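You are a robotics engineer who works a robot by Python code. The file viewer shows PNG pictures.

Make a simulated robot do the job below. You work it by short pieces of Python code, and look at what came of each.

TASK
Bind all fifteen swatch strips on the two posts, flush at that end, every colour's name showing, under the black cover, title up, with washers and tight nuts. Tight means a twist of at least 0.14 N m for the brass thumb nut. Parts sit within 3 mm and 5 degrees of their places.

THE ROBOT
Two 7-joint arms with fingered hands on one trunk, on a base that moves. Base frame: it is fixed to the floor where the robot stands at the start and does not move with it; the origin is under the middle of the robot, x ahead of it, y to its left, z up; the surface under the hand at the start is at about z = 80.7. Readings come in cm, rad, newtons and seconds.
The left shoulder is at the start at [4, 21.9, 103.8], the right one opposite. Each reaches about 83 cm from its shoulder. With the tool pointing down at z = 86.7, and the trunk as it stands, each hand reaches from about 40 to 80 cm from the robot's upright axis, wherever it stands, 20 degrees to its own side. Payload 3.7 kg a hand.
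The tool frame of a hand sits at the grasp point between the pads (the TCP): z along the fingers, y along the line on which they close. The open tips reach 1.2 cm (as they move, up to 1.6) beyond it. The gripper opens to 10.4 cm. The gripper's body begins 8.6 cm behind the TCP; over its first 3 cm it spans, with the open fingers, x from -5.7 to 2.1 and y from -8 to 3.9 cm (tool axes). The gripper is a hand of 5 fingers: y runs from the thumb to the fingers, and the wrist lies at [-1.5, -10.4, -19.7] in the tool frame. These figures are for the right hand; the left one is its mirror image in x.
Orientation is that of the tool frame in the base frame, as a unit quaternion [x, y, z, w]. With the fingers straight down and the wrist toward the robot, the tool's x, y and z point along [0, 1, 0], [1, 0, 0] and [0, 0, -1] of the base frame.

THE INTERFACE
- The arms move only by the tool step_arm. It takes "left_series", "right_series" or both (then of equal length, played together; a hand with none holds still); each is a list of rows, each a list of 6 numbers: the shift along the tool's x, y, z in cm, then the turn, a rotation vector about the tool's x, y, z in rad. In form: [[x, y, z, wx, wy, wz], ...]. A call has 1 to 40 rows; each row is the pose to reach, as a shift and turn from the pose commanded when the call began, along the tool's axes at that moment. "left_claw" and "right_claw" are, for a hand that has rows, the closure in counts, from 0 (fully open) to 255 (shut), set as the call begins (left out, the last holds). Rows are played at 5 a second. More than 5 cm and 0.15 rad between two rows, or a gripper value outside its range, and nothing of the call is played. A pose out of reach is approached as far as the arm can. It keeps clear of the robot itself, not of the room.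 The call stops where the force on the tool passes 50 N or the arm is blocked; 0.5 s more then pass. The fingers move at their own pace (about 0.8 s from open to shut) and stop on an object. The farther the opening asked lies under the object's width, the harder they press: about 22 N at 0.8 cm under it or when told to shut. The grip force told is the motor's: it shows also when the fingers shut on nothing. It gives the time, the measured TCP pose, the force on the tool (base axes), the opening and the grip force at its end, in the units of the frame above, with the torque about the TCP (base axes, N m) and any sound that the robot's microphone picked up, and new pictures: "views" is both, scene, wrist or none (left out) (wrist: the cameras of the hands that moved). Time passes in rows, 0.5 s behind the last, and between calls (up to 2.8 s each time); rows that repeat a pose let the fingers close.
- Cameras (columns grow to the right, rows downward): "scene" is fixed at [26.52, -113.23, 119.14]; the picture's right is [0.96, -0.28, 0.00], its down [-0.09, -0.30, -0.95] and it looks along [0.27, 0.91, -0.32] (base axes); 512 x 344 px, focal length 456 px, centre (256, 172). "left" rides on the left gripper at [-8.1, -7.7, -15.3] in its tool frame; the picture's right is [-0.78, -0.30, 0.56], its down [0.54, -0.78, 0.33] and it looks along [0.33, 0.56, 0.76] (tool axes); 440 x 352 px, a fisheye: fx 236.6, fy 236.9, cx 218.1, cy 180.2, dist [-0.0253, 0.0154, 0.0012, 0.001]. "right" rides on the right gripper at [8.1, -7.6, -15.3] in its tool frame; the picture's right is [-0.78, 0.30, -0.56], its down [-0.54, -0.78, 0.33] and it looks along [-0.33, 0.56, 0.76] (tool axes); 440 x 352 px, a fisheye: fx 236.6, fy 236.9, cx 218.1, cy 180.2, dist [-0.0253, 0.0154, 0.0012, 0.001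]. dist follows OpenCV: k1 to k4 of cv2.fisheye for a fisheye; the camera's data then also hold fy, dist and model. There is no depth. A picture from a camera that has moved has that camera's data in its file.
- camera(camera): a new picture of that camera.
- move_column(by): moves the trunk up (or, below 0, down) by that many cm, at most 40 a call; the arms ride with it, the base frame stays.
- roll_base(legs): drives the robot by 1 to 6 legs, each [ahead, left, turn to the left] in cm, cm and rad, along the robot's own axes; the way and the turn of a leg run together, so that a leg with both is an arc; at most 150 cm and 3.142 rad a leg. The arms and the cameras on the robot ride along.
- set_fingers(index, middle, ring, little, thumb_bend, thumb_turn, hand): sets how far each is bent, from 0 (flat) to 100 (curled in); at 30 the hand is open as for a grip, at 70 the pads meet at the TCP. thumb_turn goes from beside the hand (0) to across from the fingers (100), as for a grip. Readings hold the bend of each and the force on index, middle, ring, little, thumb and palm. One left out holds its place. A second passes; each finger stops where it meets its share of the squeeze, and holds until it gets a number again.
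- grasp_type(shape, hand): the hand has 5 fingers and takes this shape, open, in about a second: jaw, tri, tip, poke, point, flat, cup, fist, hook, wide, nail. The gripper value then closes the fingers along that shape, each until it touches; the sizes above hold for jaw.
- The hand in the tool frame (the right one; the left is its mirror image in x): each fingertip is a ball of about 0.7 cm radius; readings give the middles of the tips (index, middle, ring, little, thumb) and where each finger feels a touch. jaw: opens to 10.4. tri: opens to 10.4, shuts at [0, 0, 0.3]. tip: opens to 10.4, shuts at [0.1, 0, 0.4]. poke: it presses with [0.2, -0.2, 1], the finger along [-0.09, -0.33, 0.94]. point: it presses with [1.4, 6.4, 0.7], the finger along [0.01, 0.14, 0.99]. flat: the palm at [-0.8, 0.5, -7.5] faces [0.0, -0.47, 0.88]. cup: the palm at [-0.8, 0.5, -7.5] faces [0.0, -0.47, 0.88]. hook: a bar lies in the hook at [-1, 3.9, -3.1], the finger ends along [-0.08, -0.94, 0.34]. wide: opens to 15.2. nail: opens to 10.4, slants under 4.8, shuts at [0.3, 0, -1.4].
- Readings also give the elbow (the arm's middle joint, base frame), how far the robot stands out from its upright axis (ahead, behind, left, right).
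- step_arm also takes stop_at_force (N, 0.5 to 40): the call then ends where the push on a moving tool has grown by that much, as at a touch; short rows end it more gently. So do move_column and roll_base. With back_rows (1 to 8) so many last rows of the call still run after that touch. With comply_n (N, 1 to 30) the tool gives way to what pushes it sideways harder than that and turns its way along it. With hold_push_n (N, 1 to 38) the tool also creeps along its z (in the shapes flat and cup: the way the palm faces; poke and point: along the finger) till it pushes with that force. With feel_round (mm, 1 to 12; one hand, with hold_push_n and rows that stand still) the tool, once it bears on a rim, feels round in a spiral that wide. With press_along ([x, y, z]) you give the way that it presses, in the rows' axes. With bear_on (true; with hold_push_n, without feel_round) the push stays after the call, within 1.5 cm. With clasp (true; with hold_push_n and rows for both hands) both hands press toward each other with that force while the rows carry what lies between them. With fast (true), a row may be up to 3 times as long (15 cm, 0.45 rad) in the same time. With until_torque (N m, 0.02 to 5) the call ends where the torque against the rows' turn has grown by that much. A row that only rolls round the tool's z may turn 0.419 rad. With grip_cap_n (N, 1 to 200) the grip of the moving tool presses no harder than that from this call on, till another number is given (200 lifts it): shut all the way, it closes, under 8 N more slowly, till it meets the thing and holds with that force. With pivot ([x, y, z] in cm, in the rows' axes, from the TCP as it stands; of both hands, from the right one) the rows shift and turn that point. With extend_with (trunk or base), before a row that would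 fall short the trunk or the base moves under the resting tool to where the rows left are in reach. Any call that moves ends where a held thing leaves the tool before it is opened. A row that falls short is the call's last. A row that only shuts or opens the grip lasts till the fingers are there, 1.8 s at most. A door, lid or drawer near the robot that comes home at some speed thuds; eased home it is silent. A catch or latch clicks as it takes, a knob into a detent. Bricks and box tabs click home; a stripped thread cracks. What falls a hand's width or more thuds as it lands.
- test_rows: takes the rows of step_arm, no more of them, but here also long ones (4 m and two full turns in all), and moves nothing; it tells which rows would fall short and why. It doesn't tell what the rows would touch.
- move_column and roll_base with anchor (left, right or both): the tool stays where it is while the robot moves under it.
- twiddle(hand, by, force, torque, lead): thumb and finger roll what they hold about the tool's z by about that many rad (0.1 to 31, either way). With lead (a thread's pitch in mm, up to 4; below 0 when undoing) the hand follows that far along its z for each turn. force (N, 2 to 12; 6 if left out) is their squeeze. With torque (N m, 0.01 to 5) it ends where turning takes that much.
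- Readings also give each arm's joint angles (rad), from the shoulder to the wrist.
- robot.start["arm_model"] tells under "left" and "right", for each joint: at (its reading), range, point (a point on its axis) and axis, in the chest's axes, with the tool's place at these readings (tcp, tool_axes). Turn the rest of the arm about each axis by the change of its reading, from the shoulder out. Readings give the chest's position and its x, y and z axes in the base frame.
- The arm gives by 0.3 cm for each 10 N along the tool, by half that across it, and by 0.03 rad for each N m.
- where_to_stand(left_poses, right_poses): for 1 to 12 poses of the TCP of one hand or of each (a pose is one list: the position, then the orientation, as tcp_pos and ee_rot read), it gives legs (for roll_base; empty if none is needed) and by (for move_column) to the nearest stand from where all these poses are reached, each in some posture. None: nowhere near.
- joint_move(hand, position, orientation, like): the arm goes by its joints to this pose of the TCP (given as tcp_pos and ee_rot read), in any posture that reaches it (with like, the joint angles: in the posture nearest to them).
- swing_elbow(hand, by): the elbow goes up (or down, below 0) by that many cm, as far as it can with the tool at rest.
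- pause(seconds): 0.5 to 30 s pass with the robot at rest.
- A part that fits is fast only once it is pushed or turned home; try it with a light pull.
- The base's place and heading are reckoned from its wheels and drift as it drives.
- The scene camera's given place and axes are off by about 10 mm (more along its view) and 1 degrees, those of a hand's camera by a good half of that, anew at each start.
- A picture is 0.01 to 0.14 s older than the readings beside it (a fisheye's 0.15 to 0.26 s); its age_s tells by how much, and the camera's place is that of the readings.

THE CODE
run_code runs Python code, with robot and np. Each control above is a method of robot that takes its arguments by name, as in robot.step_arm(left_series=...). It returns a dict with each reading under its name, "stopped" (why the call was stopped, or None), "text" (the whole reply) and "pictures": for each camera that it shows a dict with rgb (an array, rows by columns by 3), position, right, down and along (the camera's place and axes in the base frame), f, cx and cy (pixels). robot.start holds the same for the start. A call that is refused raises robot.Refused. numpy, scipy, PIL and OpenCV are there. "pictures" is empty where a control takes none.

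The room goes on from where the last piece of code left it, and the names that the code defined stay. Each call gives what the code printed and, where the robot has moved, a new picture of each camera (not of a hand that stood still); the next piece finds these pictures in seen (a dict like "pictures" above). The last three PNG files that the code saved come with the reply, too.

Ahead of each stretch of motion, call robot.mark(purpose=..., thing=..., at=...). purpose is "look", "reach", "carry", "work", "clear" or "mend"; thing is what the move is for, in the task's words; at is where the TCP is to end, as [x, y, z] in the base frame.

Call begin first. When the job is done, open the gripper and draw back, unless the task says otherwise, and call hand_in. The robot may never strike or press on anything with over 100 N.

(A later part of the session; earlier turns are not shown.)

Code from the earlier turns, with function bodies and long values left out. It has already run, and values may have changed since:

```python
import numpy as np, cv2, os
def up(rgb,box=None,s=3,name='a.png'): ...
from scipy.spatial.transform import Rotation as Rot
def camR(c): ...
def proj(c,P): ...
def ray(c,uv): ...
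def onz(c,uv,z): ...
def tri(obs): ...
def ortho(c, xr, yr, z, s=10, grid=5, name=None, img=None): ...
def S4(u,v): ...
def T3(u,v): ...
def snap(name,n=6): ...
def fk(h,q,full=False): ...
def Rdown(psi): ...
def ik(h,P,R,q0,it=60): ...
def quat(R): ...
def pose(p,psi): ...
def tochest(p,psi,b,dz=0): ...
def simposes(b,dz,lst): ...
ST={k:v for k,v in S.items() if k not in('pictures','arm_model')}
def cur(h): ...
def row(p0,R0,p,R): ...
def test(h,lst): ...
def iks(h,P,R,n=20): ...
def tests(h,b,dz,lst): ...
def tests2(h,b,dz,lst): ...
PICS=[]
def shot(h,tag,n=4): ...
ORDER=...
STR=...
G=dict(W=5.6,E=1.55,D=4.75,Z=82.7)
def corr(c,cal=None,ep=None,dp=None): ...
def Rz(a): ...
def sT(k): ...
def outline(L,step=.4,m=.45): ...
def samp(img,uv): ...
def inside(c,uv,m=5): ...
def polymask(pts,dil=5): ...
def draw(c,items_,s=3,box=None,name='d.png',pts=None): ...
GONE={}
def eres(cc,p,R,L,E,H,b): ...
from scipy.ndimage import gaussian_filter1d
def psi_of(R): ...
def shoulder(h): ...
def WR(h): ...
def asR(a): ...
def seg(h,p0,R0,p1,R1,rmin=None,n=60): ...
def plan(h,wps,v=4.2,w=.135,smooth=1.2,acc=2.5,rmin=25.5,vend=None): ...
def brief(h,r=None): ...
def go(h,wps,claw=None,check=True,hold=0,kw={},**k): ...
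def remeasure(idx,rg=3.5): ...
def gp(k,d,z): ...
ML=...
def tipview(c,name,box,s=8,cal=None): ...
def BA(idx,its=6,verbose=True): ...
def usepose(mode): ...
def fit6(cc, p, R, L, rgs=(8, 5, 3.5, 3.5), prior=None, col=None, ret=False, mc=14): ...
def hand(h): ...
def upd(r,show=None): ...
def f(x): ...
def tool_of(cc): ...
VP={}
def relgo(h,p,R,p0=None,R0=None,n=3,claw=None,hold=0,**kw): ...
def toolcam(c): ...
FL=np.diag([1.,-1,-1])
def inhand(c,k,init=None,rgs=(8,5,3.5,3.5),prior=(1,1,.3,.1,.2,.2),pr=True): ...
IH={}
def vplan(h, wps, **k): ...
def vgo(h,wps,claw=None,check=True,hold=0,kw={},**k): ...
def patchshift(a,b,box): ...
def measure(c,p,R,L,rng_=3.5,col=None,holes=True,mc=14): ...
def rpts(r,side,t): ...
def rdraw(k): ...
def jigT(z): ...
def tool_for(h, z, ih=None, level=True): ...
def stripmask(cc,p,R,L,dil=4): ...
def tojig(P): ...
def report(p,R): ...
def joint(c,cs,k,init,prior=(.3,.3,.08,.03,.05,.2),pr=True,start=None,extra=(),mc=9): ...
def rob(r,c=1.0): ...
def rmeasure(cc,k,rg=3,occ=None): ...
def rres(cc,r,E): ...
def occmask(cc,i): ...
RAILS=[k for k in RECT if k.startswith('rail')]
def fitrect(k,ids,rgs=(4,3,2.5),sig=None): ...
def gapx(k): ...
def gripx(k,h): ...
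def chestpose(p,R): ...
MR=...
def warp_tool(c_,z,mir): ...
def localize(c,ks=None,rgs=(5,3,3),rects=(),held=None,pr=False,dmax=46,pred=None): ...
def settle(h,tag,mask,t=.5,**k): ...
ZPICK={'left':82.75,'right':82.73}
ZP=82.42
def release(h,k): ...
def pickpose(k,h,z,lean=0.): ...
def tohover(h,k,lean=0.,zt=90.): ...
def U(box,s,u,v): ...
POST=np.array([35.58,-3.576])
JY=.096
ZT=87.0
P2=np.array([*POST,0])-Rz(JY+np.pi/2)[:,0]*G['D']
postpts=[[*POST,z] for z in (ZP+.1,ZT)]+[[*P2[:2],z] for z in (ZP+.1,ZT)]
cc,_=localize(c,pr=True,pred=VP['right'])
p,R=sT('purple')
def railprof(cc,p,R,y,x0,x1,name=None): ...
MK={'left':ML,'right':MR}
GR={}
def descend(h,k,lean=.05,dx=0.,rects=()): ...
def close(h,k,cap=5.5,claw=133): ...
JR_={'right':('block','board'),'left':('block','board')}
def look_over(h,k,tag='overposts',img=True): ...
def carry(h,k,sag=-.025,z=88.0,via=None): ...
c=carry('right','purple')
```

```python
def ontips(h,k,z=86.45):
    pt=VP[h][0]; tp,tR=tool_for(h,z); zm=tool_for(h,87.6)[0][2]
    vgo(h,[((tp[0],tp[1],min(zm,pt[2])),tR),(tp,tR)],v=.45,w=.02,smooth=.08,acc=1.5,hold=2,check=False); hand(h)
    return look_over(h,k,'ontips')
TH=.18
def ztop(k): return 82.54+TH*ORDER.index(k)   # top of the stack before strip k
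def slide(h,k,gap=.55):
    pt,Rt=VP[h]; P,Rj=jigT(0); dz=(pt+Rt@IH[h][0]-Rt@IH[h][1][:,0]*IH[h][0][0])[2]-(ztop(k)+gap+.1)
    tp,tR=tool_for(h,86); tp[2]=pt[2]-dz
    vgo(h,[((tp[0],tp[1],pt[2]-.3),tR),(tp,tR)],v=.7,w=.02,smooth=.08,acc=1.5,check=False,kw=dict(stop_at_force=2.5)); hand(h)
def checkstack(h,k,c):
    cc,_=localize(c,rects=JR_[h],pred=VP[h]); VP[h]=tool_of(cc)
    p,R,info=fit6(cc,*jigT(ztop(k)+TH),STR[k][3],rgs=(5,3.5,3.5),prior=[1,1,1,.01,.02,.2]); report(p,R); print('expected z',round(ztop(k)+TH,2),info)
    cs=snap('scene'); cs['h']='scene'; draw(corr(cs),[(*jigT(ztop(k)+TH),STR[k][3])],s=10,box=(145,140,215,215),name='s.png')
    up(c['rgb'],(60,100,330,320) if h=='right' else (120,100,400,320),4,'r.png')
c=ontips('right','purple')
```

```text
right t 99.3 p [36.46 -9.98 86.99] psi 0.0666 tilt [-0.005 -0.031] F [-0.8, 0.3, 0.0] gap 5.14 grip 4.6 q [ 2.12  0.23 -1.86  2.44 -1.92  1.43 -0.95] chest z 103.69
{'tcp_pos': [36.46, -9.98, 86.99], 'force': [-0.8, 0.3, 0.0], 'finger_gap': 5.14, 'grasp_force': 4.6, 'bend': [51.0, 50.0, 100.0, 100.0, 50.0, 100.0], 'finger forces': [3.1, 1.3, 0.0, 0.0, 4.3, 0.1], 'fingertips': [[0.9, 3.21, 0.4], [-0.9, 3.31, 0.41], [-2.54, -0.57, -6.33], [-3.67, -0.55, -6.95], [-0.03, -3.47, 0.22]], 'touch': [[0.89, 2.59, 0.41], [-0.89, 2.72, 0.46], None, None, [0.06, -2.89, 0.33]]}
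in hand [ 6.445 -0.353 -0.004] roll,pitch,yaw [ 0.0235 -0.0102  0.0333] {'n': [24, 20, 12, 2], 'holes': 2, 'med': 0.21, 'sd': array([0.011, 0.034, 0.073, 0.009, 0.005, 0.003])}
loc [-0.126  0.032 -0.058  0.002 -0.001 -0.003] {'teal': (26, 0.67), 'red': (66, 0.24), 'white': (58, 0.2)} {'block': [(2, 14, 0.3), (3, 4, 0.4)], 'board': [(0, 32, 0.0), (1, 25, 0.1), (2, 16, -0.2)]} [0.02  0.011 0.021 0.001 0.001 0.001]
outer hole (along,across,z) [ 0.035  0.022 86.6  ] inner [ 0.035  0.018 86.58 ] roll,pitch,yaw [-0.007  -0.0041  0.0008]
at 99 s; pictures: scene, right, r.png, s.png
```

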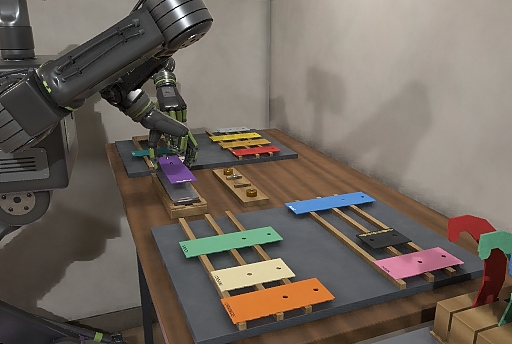

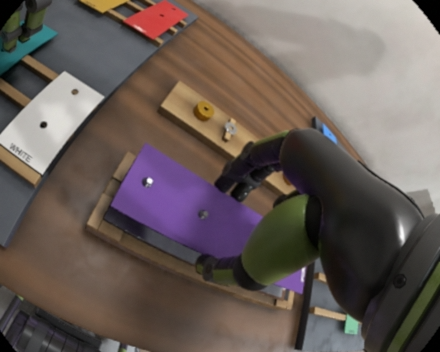

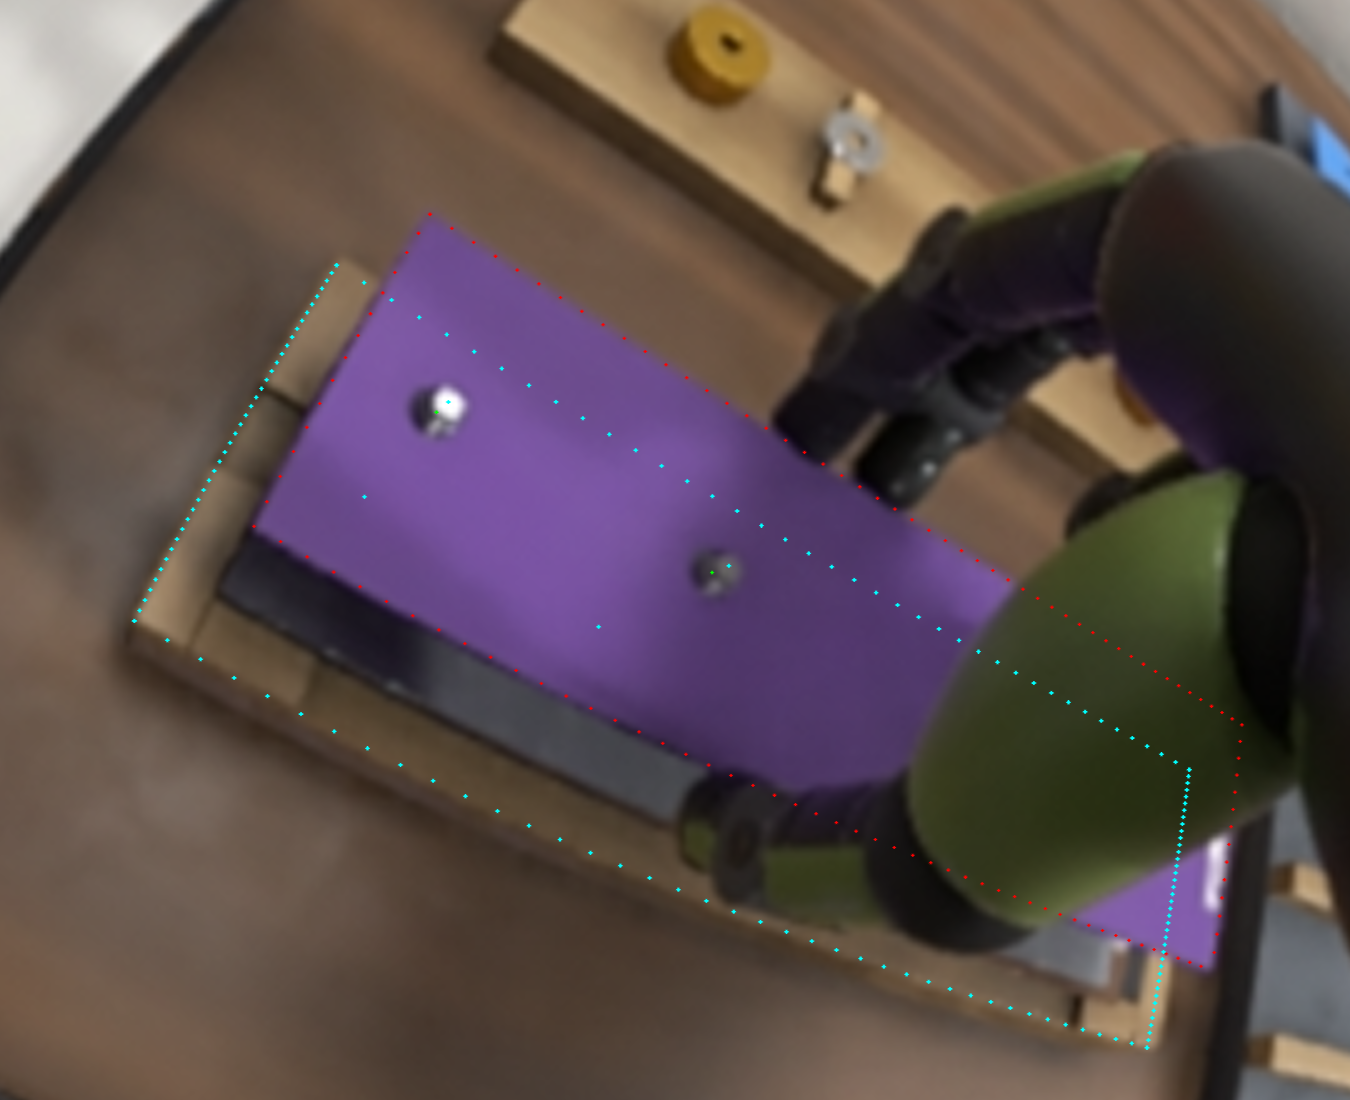

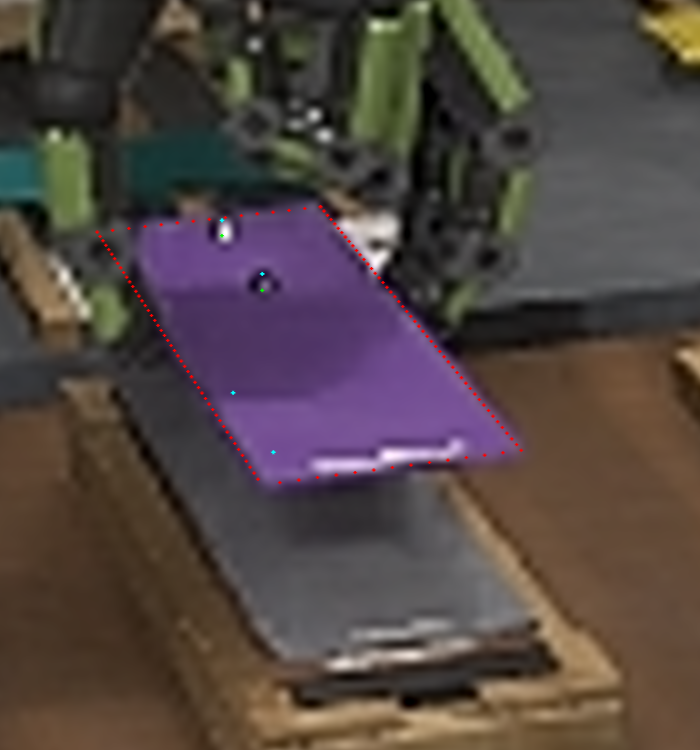

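```python
slide('right','purple'); c=release('right','purple'); checkstack('right','purple',c)
def at_hover(h,k,rails=True):
    c=shot(h,'hover '+k); c['mask']=MK[h]['pre']|MK[h]['grip']; cc,_=localize(c,pr=True,pred=VP[h]); VP[h]=tool_of(cc)
    p,R=sT(k); p1,R1,info=fit6(cc,p,R,STR[k][3],rgs=(5,3.5,3.5),prior=[1,1,.005,.001,.001,.2]); print(k,'moved',np.round(p1-p,3),round(np.arctan2(R1[1,0],R1[0,0])-STR[k][2],4),info)
    g=gapx(k); print('model rails',np.round(g,2),'gap edges',round(g[1]+.5,2),round(g[2]-.5,2),'com',round(1.5-STR[k][3]/2,2))
    print('seen',railprof(cc,p,R,-3.5,g[1]-1.2,g[2]+1.2))
    draw(cc,[(p,R,STR[k][3])],name='h.png',s=3,pts=np.concatenate([rdraw(n) for n in RAILS if n[4:6]==('L' if STR[k][1]>0 else 'R')+('n' if STR[k][0]<57 else 'f')]))
    return c,cc
tohover('right','blue',lean=.05); c,cc=at_hover('right','blue')
```

```text
right t 101.2 p [ 36.58 -10.05  83.89] psi 0.0651 tilt [-0.005 -0.031] F [-0.8, 0.7, -1.2] gap 5.14 grip 4.5 q [ 2.06  0.19 -1.95  2.44 -2.03  1.42 -0.88] chest z 103.68
{'tcp_pos': [36.58, -10.05, 83.89], 'force': [-0.8, 0.7, -1.2], 'finger_gap': 5.14, 'grasp_force': 4.5, 'bend': [51.0, 50.0, 100.0, 100.0, 49.0, 100.0], 'finger forces': [3.0, 1.2, 0.1, 0.0, 4.5, 0.0], 'fingertips': [[0.88, 3.1, 0.36], [-0.9, 3.31, 0.41], [-2.54, -0.57, -6.33], [-3.67, -0.55, -6.95], [-0.03, -3.47, 0.22]], 'touch': [[0.9, 2.59, 0.4], [-0.93, 2.75, 0.33], None, None, [0.11, -3.03, 0.24]]}
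outer hole (along,across,z) [-0.04  -0.    83.155] inner [-0.04   0.033 83.2  ] roll,pitch,yaw [-0.0077  0.0096 -0.0069]
expected z 83.08 {'n': [19, 17, 12, 1], 'holes': 1, 'med': 0.52, 'sd': array([0.039, 0.017, 0.082, 0.011, 0.008, 0.003])}
right t 107.2 p [ 67.97 -31.84  86.21] psi -1.4751 tilt [-0.012 -0.051] F [0.8, 0.1, -0.8] gap 7.04 grip 0.1 q [ 1.84  0.22 -2.12  0.95 -1.66  1.65 -1.01] chest z 103.59
loc [-0.024 -0.052 -0.175  0.     0.001 -0.003] {'blue': (65, 0.22), 'pink': (85, 0.34)} {} [0.012 0.014 0.036 0.001 0.002 0.001]
blue moved [-0.004 -0.008  0.001] -0.002 {'n': [21, 31, 12, 1], 'holes': 2, 'med': 0.2, 'sd': array([0.011, 0.01 , 0.005, 0.001, 0.001, 0.002])}
model rails [-13.8   -8.6   -4.42] gap edges -8.1 -4.92 com -7.91
seen (array([-9.14, -7.3 , -6.92, -4.96, -3.32]), array([-8.22, -4.  ]))
at 107 s; pictures: scene, right, s.png, r.png, h.png
```

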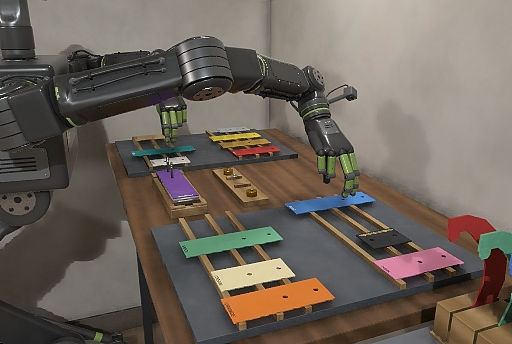

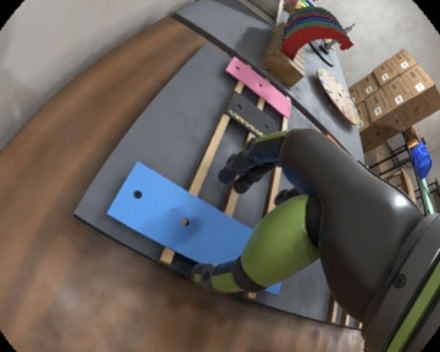

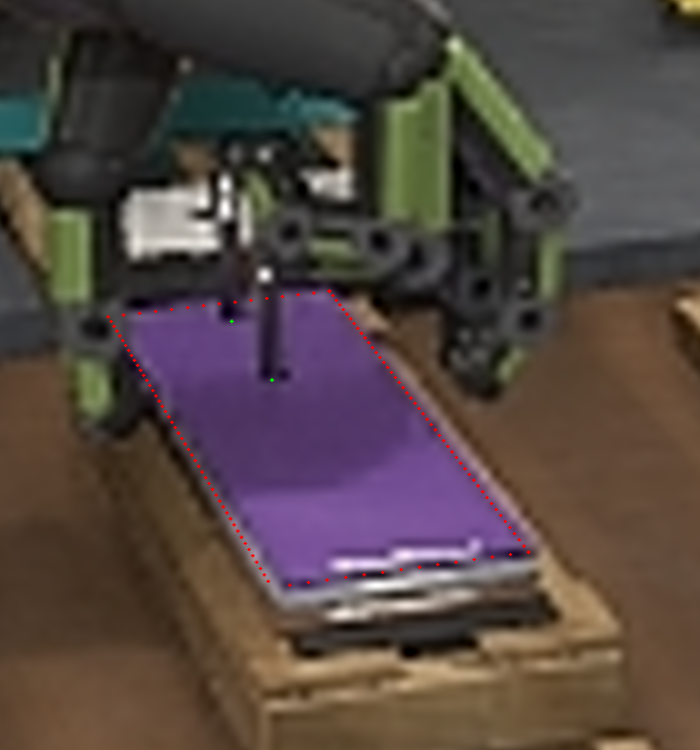

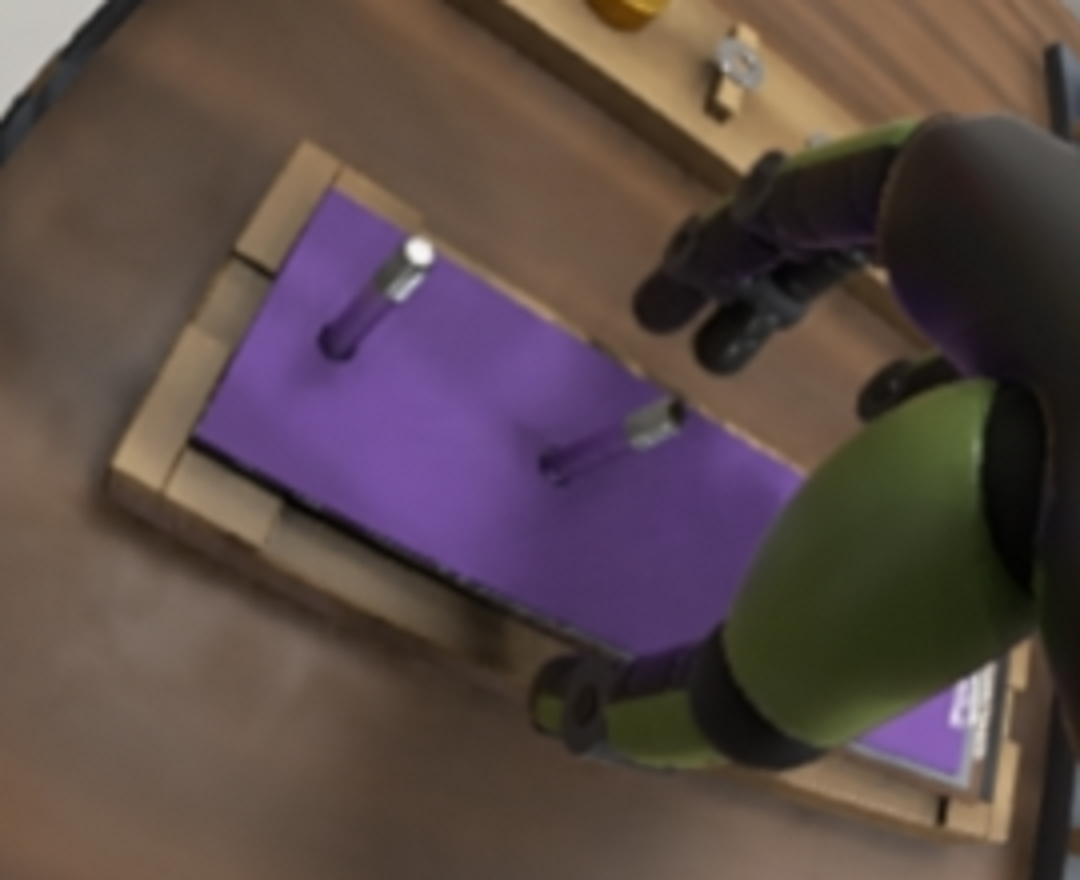

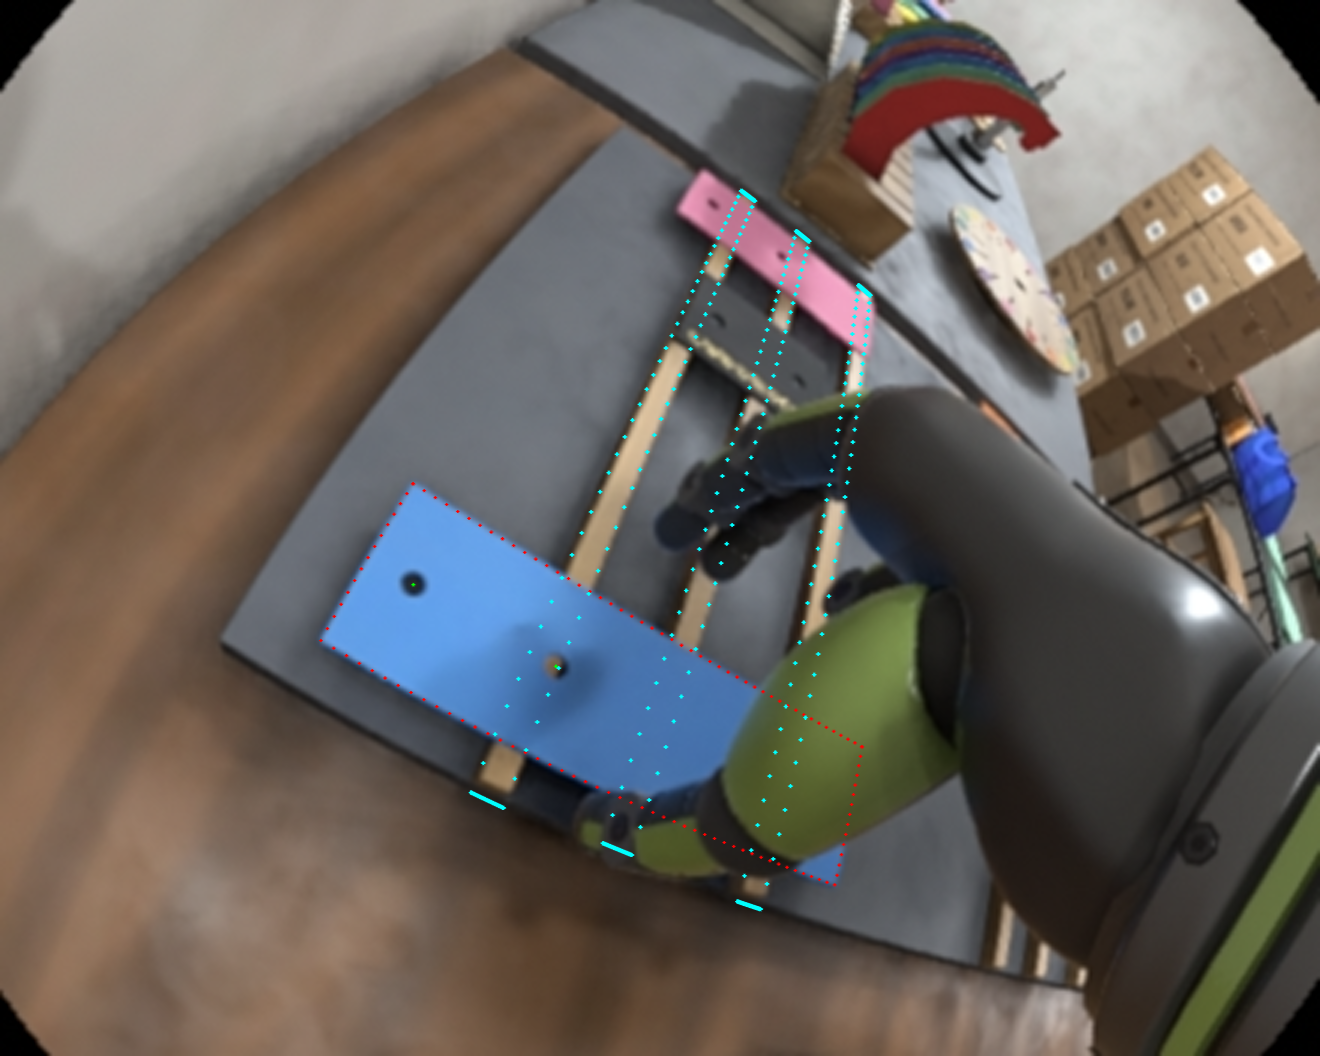

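```python
def good_grip(h):
    f=ST[h+'_finger forces']; t=ST.get(h+'_touch'); tp=ST[h+'_fingertips']
    ok=t is not None and all(t[j] is not None for j in(0,1,4)) and f[4]>2.5 and ST[h+'_finger_gap']>5.0 and all(abs(t[j][2]-tp[j][2])<.3 for j in(0,1,4))
    print('grip ok',ok); return ok
def pick(h,k,dx=0.,lean=.05,rects=(),cap=5.5):
    c=descend(h,k,lean=lean,dx=dx,rects=rects); e=VP[h][0]-GR[h][0]
    if abs(e[2])<.2 and max(ST[h+'_finger forces'])<.6 and np.hypot(e[0],e[1])<.3:
        c=close(h,k,cap=cap); return good_grip(h)
    print('not closed'); return False
if pick('right','blue',dx=-.08): c=carry('right','blue',sag=-.04)
```

```text
right t 109.2 p [ 67.88 -32.02  82.86] psi -1.4751 tilt [-0.012 -0.051] F [1.1, -0.3, 0.2] gap 7.04 grip 0.0 q [ 1.79  0.23 -2.13  0.97 -1.68  1.61 -0.97] chest z 103.59
loc [-0.016 -0.082 -0.061 -0.003  0.001 -0.001] {'blue': (57, 0.15), 'pink': (80, 0.31)} {} [0.009 0.014 0.026 0.001 0.001 0.001]
at [ 67.766 -31.995  82.809] err [-0.03  -0.151  0.079] tilt err [-0.003 -0.    -0.   ] fingers [0.0, 0.1, 0.0, 0.0, 0.0, 0.2]
{'tcp_pos': [67.87, -31.85, 82.72], 'force': [0.3, 0.0, 0.4], 'finger_gap': 5.18, 'grasp_force': 5.8, 'bend': [50.0, 50.0, 100.0, 100.0, 50.0, 100.0], 'finger forces': [2.4, 3.2, 0.0, 0.0, 5.2, 0.0], 'fingertips': [[0.85, 3.38, 0.42], [-0.88, 3.25, 0.41], [-2.58, -0.51, -6.45], [-3.73, -0.43, -6.92], [0.08, -3.3, 0.28]], 'touch': [[0.89, 2.71, 0.45], [-0.93, 2.82, 0.43], None, None, [0.0, -2.92, 0.27]]}
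expected [ 6.624 -0.15   0.432] [ 0.0182  0.0498 -0.0004]
in hand [ 6.635 -0.042  0.208] roll,pitch,yaw [ 0.0173  0.043  -0.0078] {'n': [25, 20, 12, 3], 'holes': 2, 'med': 0.16, 'sd': array([0.009, 0.029, 0.064, 0.007, 0.005, 0.003])}
grip ok True
right t 116.5 p [ 36.41 -10.05  88.07] psi 0.1047 tilt [ 0.008 -0.015] F [-0.6, 0.4, 0.5] gap 5.18 grip 5.7 q [ 2.16  0.27 -1.84  2.44 -1.88  1.38 -1.02] chest z 103.74
{'tcp_pos': [36.41, -10.05, 88.07], 'force': [-0.6, 0.4, 0.5], 'finger_gap': 5.18, 'grasp_force': 5.7, 'bend': [50.0, 51.0, 100.0, 100.0, 49.0, 100.0], 'finger forces': [2.3, 2.6, 0.0, 0.0, 4.8, 0.1], 'fingertips': [[0.76, 3.27, 0.41], [-0.82, 3.19, 0.4], [-2.55, -0.42, -6.51], [-3.73, -0.43, -6.92], [-0.02, -3.54, 0.3]], 'touch': [[0.98, 2.73, 0.36], [-0.95, 2.72, 0.36], None, None, [-0.01, -2.85, 0.33]]}
in hand [ 6.654 -0.024  0.151] roll,pitch,yaw [ 0.0189  0.0353 -0.0118] {'n': [25, 20, 12, 3], 'holes': 2, 'med': 0.13, 'sd': array([0.009, 0.03 , 0.064, 0.008, 0.005, 0.002])}
loc [-0.144  0.147 -0.121  0.001 -0.002 -0.002] {'teal': (9, 0.84), 'red': (81, 0.22), 'white': (62, 0.18)} {'block': [(2, 12, 0.2), (3, 5, 0.2)], 'board': [(0, 30, -0.1), (1, 26, 0.2), (2, 16, -0.2)]} [0.019 0.013 0.02  0.001 0.001 0.001]
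outer hole (along,across,z) [ 0.256  0.1   87.681] inner [ 0.258  0.126 87.822] roll,pitch,yaw [ 0.0039  0.0294 -0.0055]
at 117 s; pictures: scene, right, g.png, r.png, s.png
```

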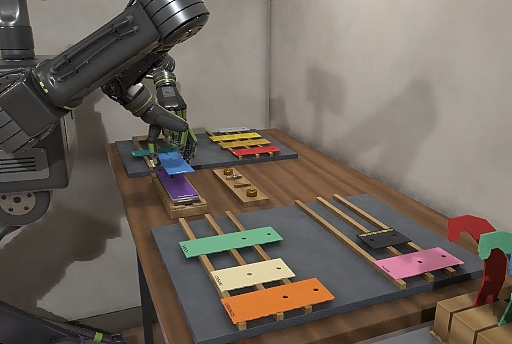

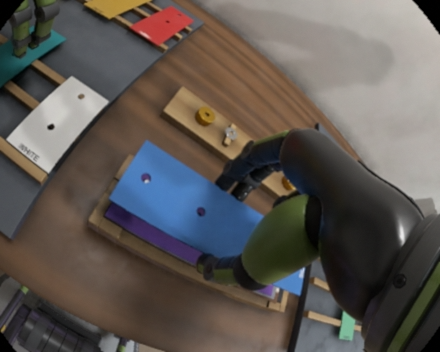

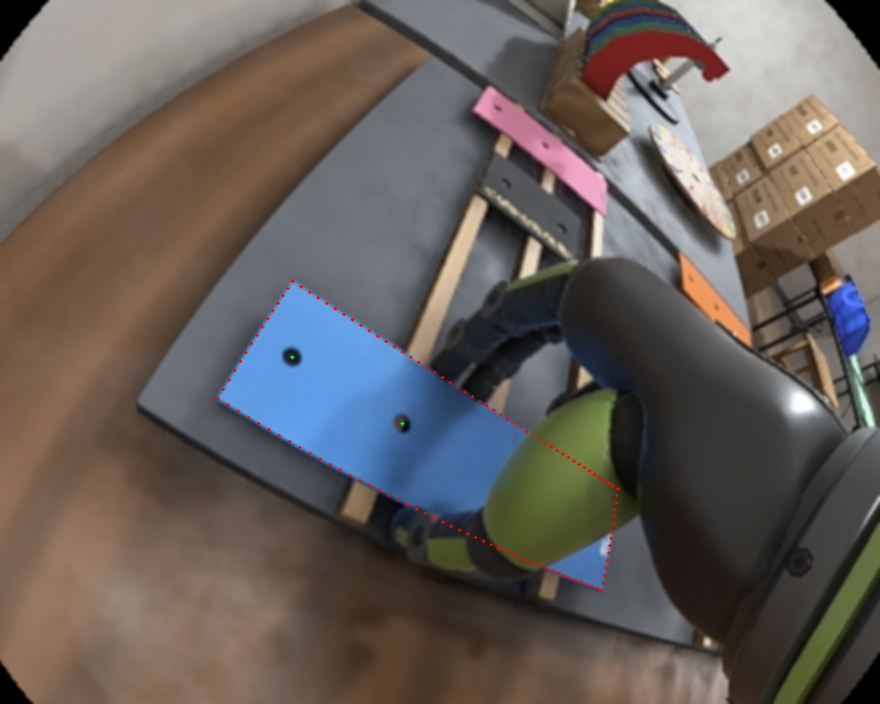

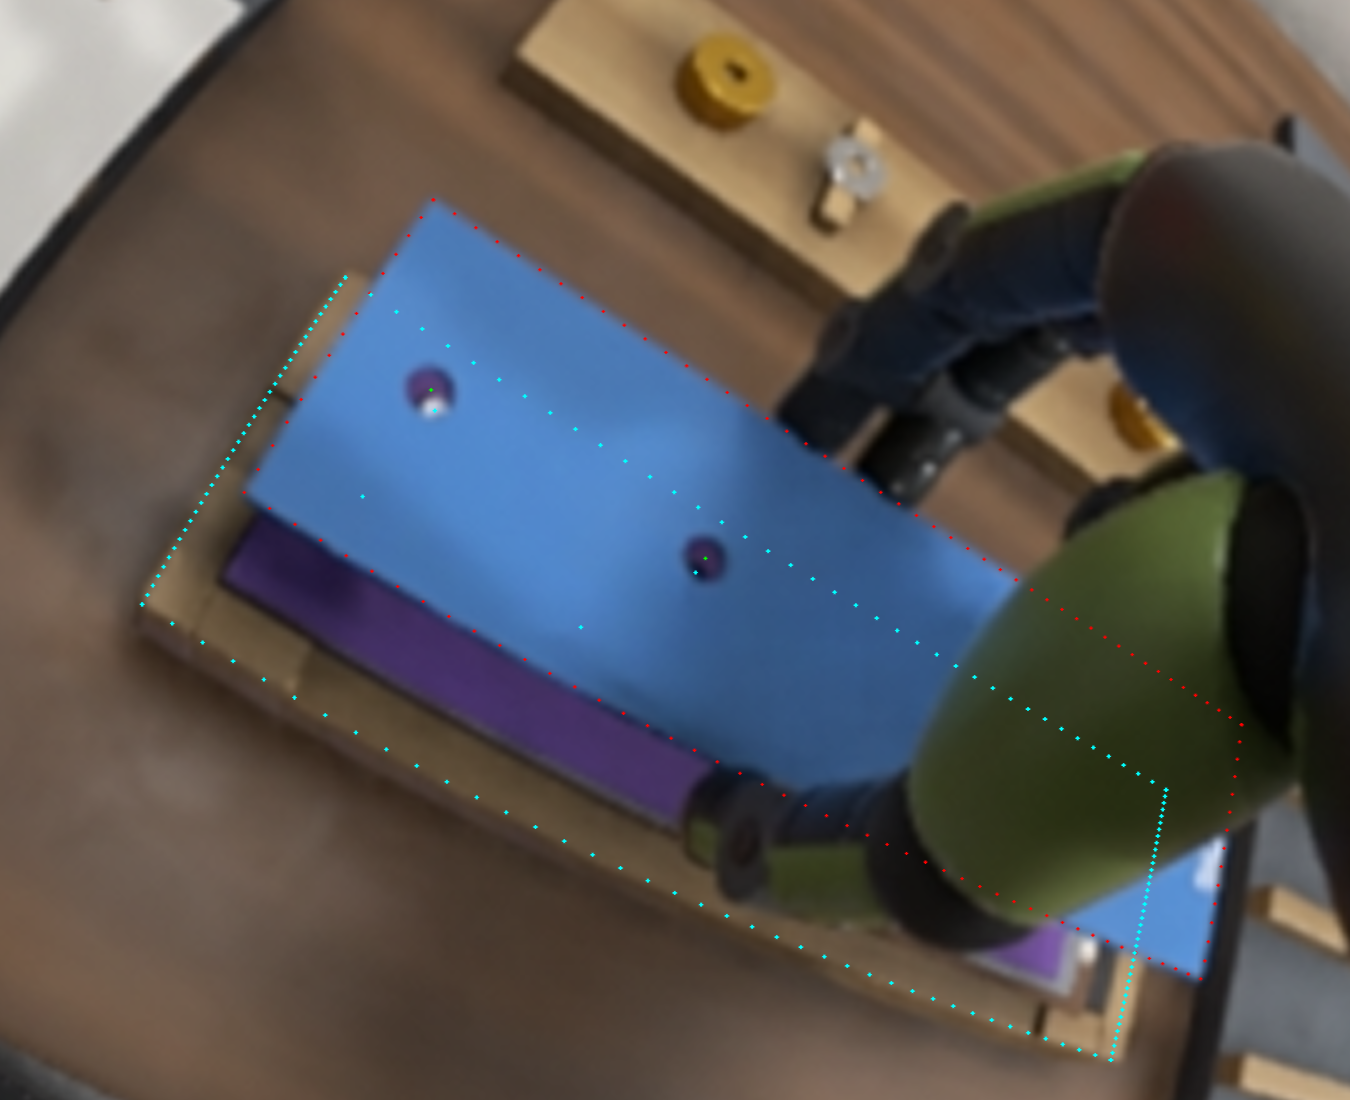

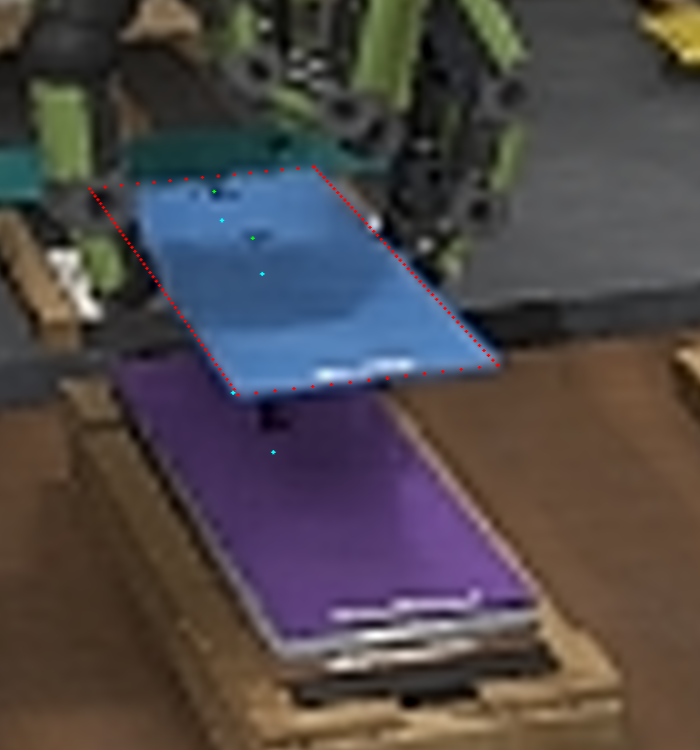

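```python
c=ontips('right','blue')
```

```text
right t 118.2 p [ 36.58 -10.43  86.54] psi 0.1100 tilt [ 0.035 -0.021] F [-0.1, -0.1, -0.6] gap 5.17 grip 5.1 q [ 2.12  0.29 -1.88  2.47 -1.98  1.37 -0.98] chest z 103.74
{'tcp_pos': [36.58, -10.43, 86.54], 'force': [-0.1, -0.1, -0.6], 'finger_gap': 5.17, 'grasp_force': 5.1, 'bend': [50.0, 51.0, 100.0, 100.0, 51.0, 100.0], 'finger forces': [2.5, 2.6, 0.0, 0.1, 5.2, 0.1], 'fingertips': [[0.76, 3.27, 0.41], [-0.82, 3.19, 0.4], [-2.55, -0.42, -6.51], [-3.73, -0.43, -6.92], [-0.02, -3.54, 0.3]], 'touch': [[0.75, 2.74, 0.44], [-0.88, 2.77, 0.4], None, None, [0.01, -2.9, 0.24]]}
in hand [6.661 0.023 0.262] roll,pitch,yaw [ 0.0083  0.0457 -0.0212] {'n': [25, 19, 12, 3], 'holes': 2, 'med': 0.14, 'sd': array([0.01 , 0.03 , 0.065, 0.008, 0.005, 0.003])}
loc [-0.106  0.152 -0.18   0.003 -0.001 -0.   ] {'teal': (31, 0.41), 'red': (78, 0.33), 'white': (61, 0.31)} {'block': [(2, 14, 0.4), (3, 4, 0.2)], 'board': [(0, 31, -0.0), (1, 24, 0.1), (2, 16, -0.1)]} [0.02  0.012 0.02  0.001 0.001 0.001]
outer hole (along,across,z) [-0.118 -0.089 86.389] inner [-0.117 -0.045 86.44 ] roll,pitch,yaw [-0.0162  0.0108 -0.0092]
at 118 s; pictures: scene, right, r.png, s.png
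```

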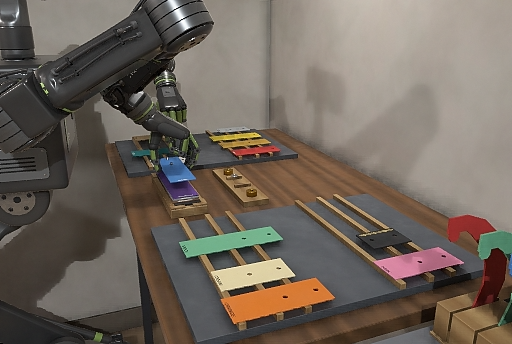

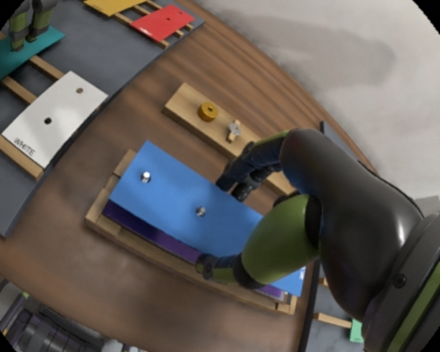

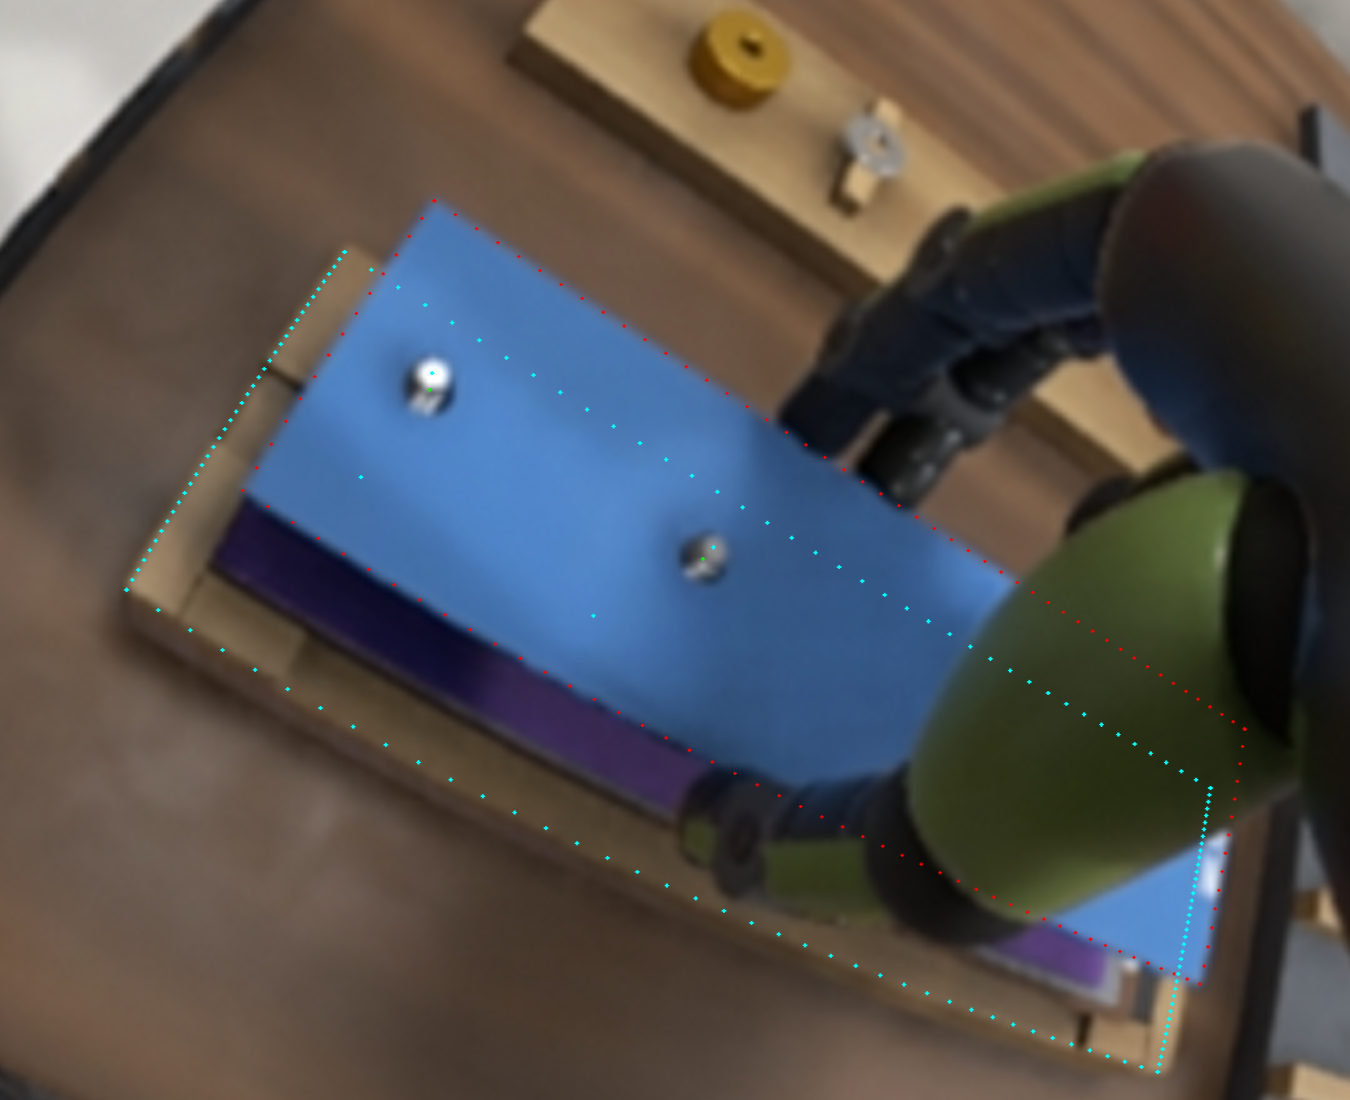

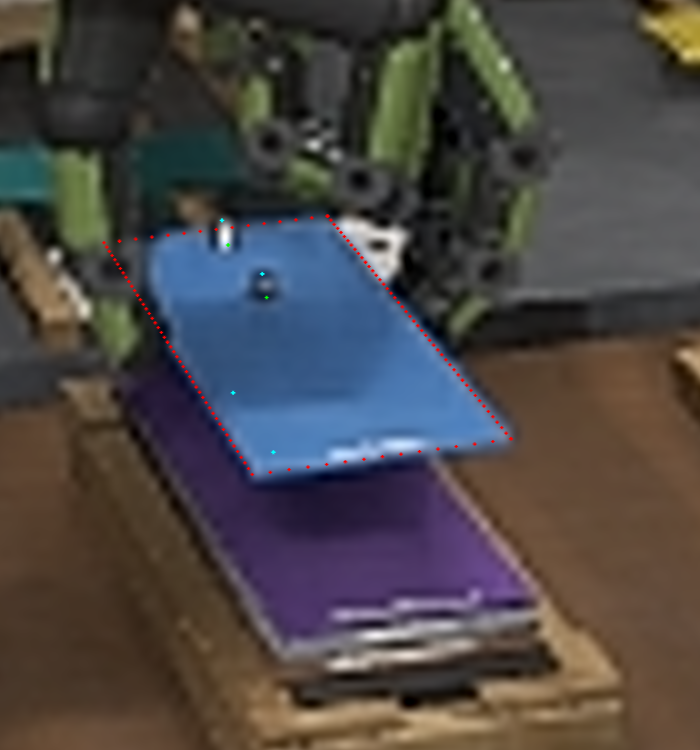

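```python
slide('right','blue'); c=release('right','blue'); checkstack('right','blue',c)
tohover('right','green',lean=.05); c,cc=at_hover('right','green')
```

```text
right t 120.0 p [ 36.56 -10.22  83.92] psi 0.1173 tilt [ 0.047 -0.004] F [-1.1, 0.2, -0.1] gap 5.14 grip 5.4 q [ 2.04  0.27 -1.95  2.47 -2.08  1.37 -0.94] chest z 103.74
{'tcp_pos': [36.56, -10.22, 83.92], 'force': [-1.1, 0.2, -0.1], 'finger_gap': 5.14, 'grasp_force': 5.4, 'bend': [50.0, 50.0, 100.0, 100.0, 50.0, 100.0], 'finger forces': [2.0, 2.7, 0.2, 0.1, 4.6, 0.1], 'fingertips': [[0.97, 3.25, 0.34], [-0.93, 3.33, 0.42], [-2.47, -0.46, -6.3], [-3.76, -0.57, -6.88], [-0.02, -3.54, 0.3]], 'touch': [[0.9, 2.7, 0.44], [-0.81, 2.8, 0.37], None, None, [0.01, -2.86, 0.27]]}
outer hole (along,across,z) [-0.061  0.037 83.367] inner [-0.061 -0.017 83.341] roll,pitch,yaw [-0.0042 -0.0055  0.0112]
expected z 83.26 {'n': [23, 18, 12, 3], 'holes': 2, 'med': 0.18, 'sd': array([0.034, 0.013, 0.078, 0.008, 0.006, 0.003])}
right t 125.2 p [ 43.94 -43.46  86.16] psi -1.4751 tilt [-0.012 -0.047] F [0.5, 0.6, -0.4] gap 7.03 grip 0.0 q [ 2.23  0.97 -2.29  2.19 -1.76  1.78 -0.58] chest z 103.78
loc [-0.065 -0.016 -0.106  0.    -0.001 -0.   ] {'green': (59, 0.19), 'orange': (68, 0.18), 'pink': (72, 0.31), 'cream': (36, 0.33)} {} [0.01  0.013 0.032 0.001 0.001 0.001]
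green moved [-0.003 -0.003  0.001] -0.0005 {'n': [18, 29, 12, 0], 'holes': 2, 'med': 0.19, 'sd': array([0.011, 0.011, 0.005, 0.001, 0.001, 0.002])}
model rails [-13.06  -7.81  -3.55] gap edges -7.31 -4.05 com -7.12
seen (array([-8.25, -6.89, -6.45, -4.07, -2.83, -2.47]), array([-7.31, -3.73, -3.09]))
at 125 s; pictures: scene, right, s.png, r.png, h.png
```

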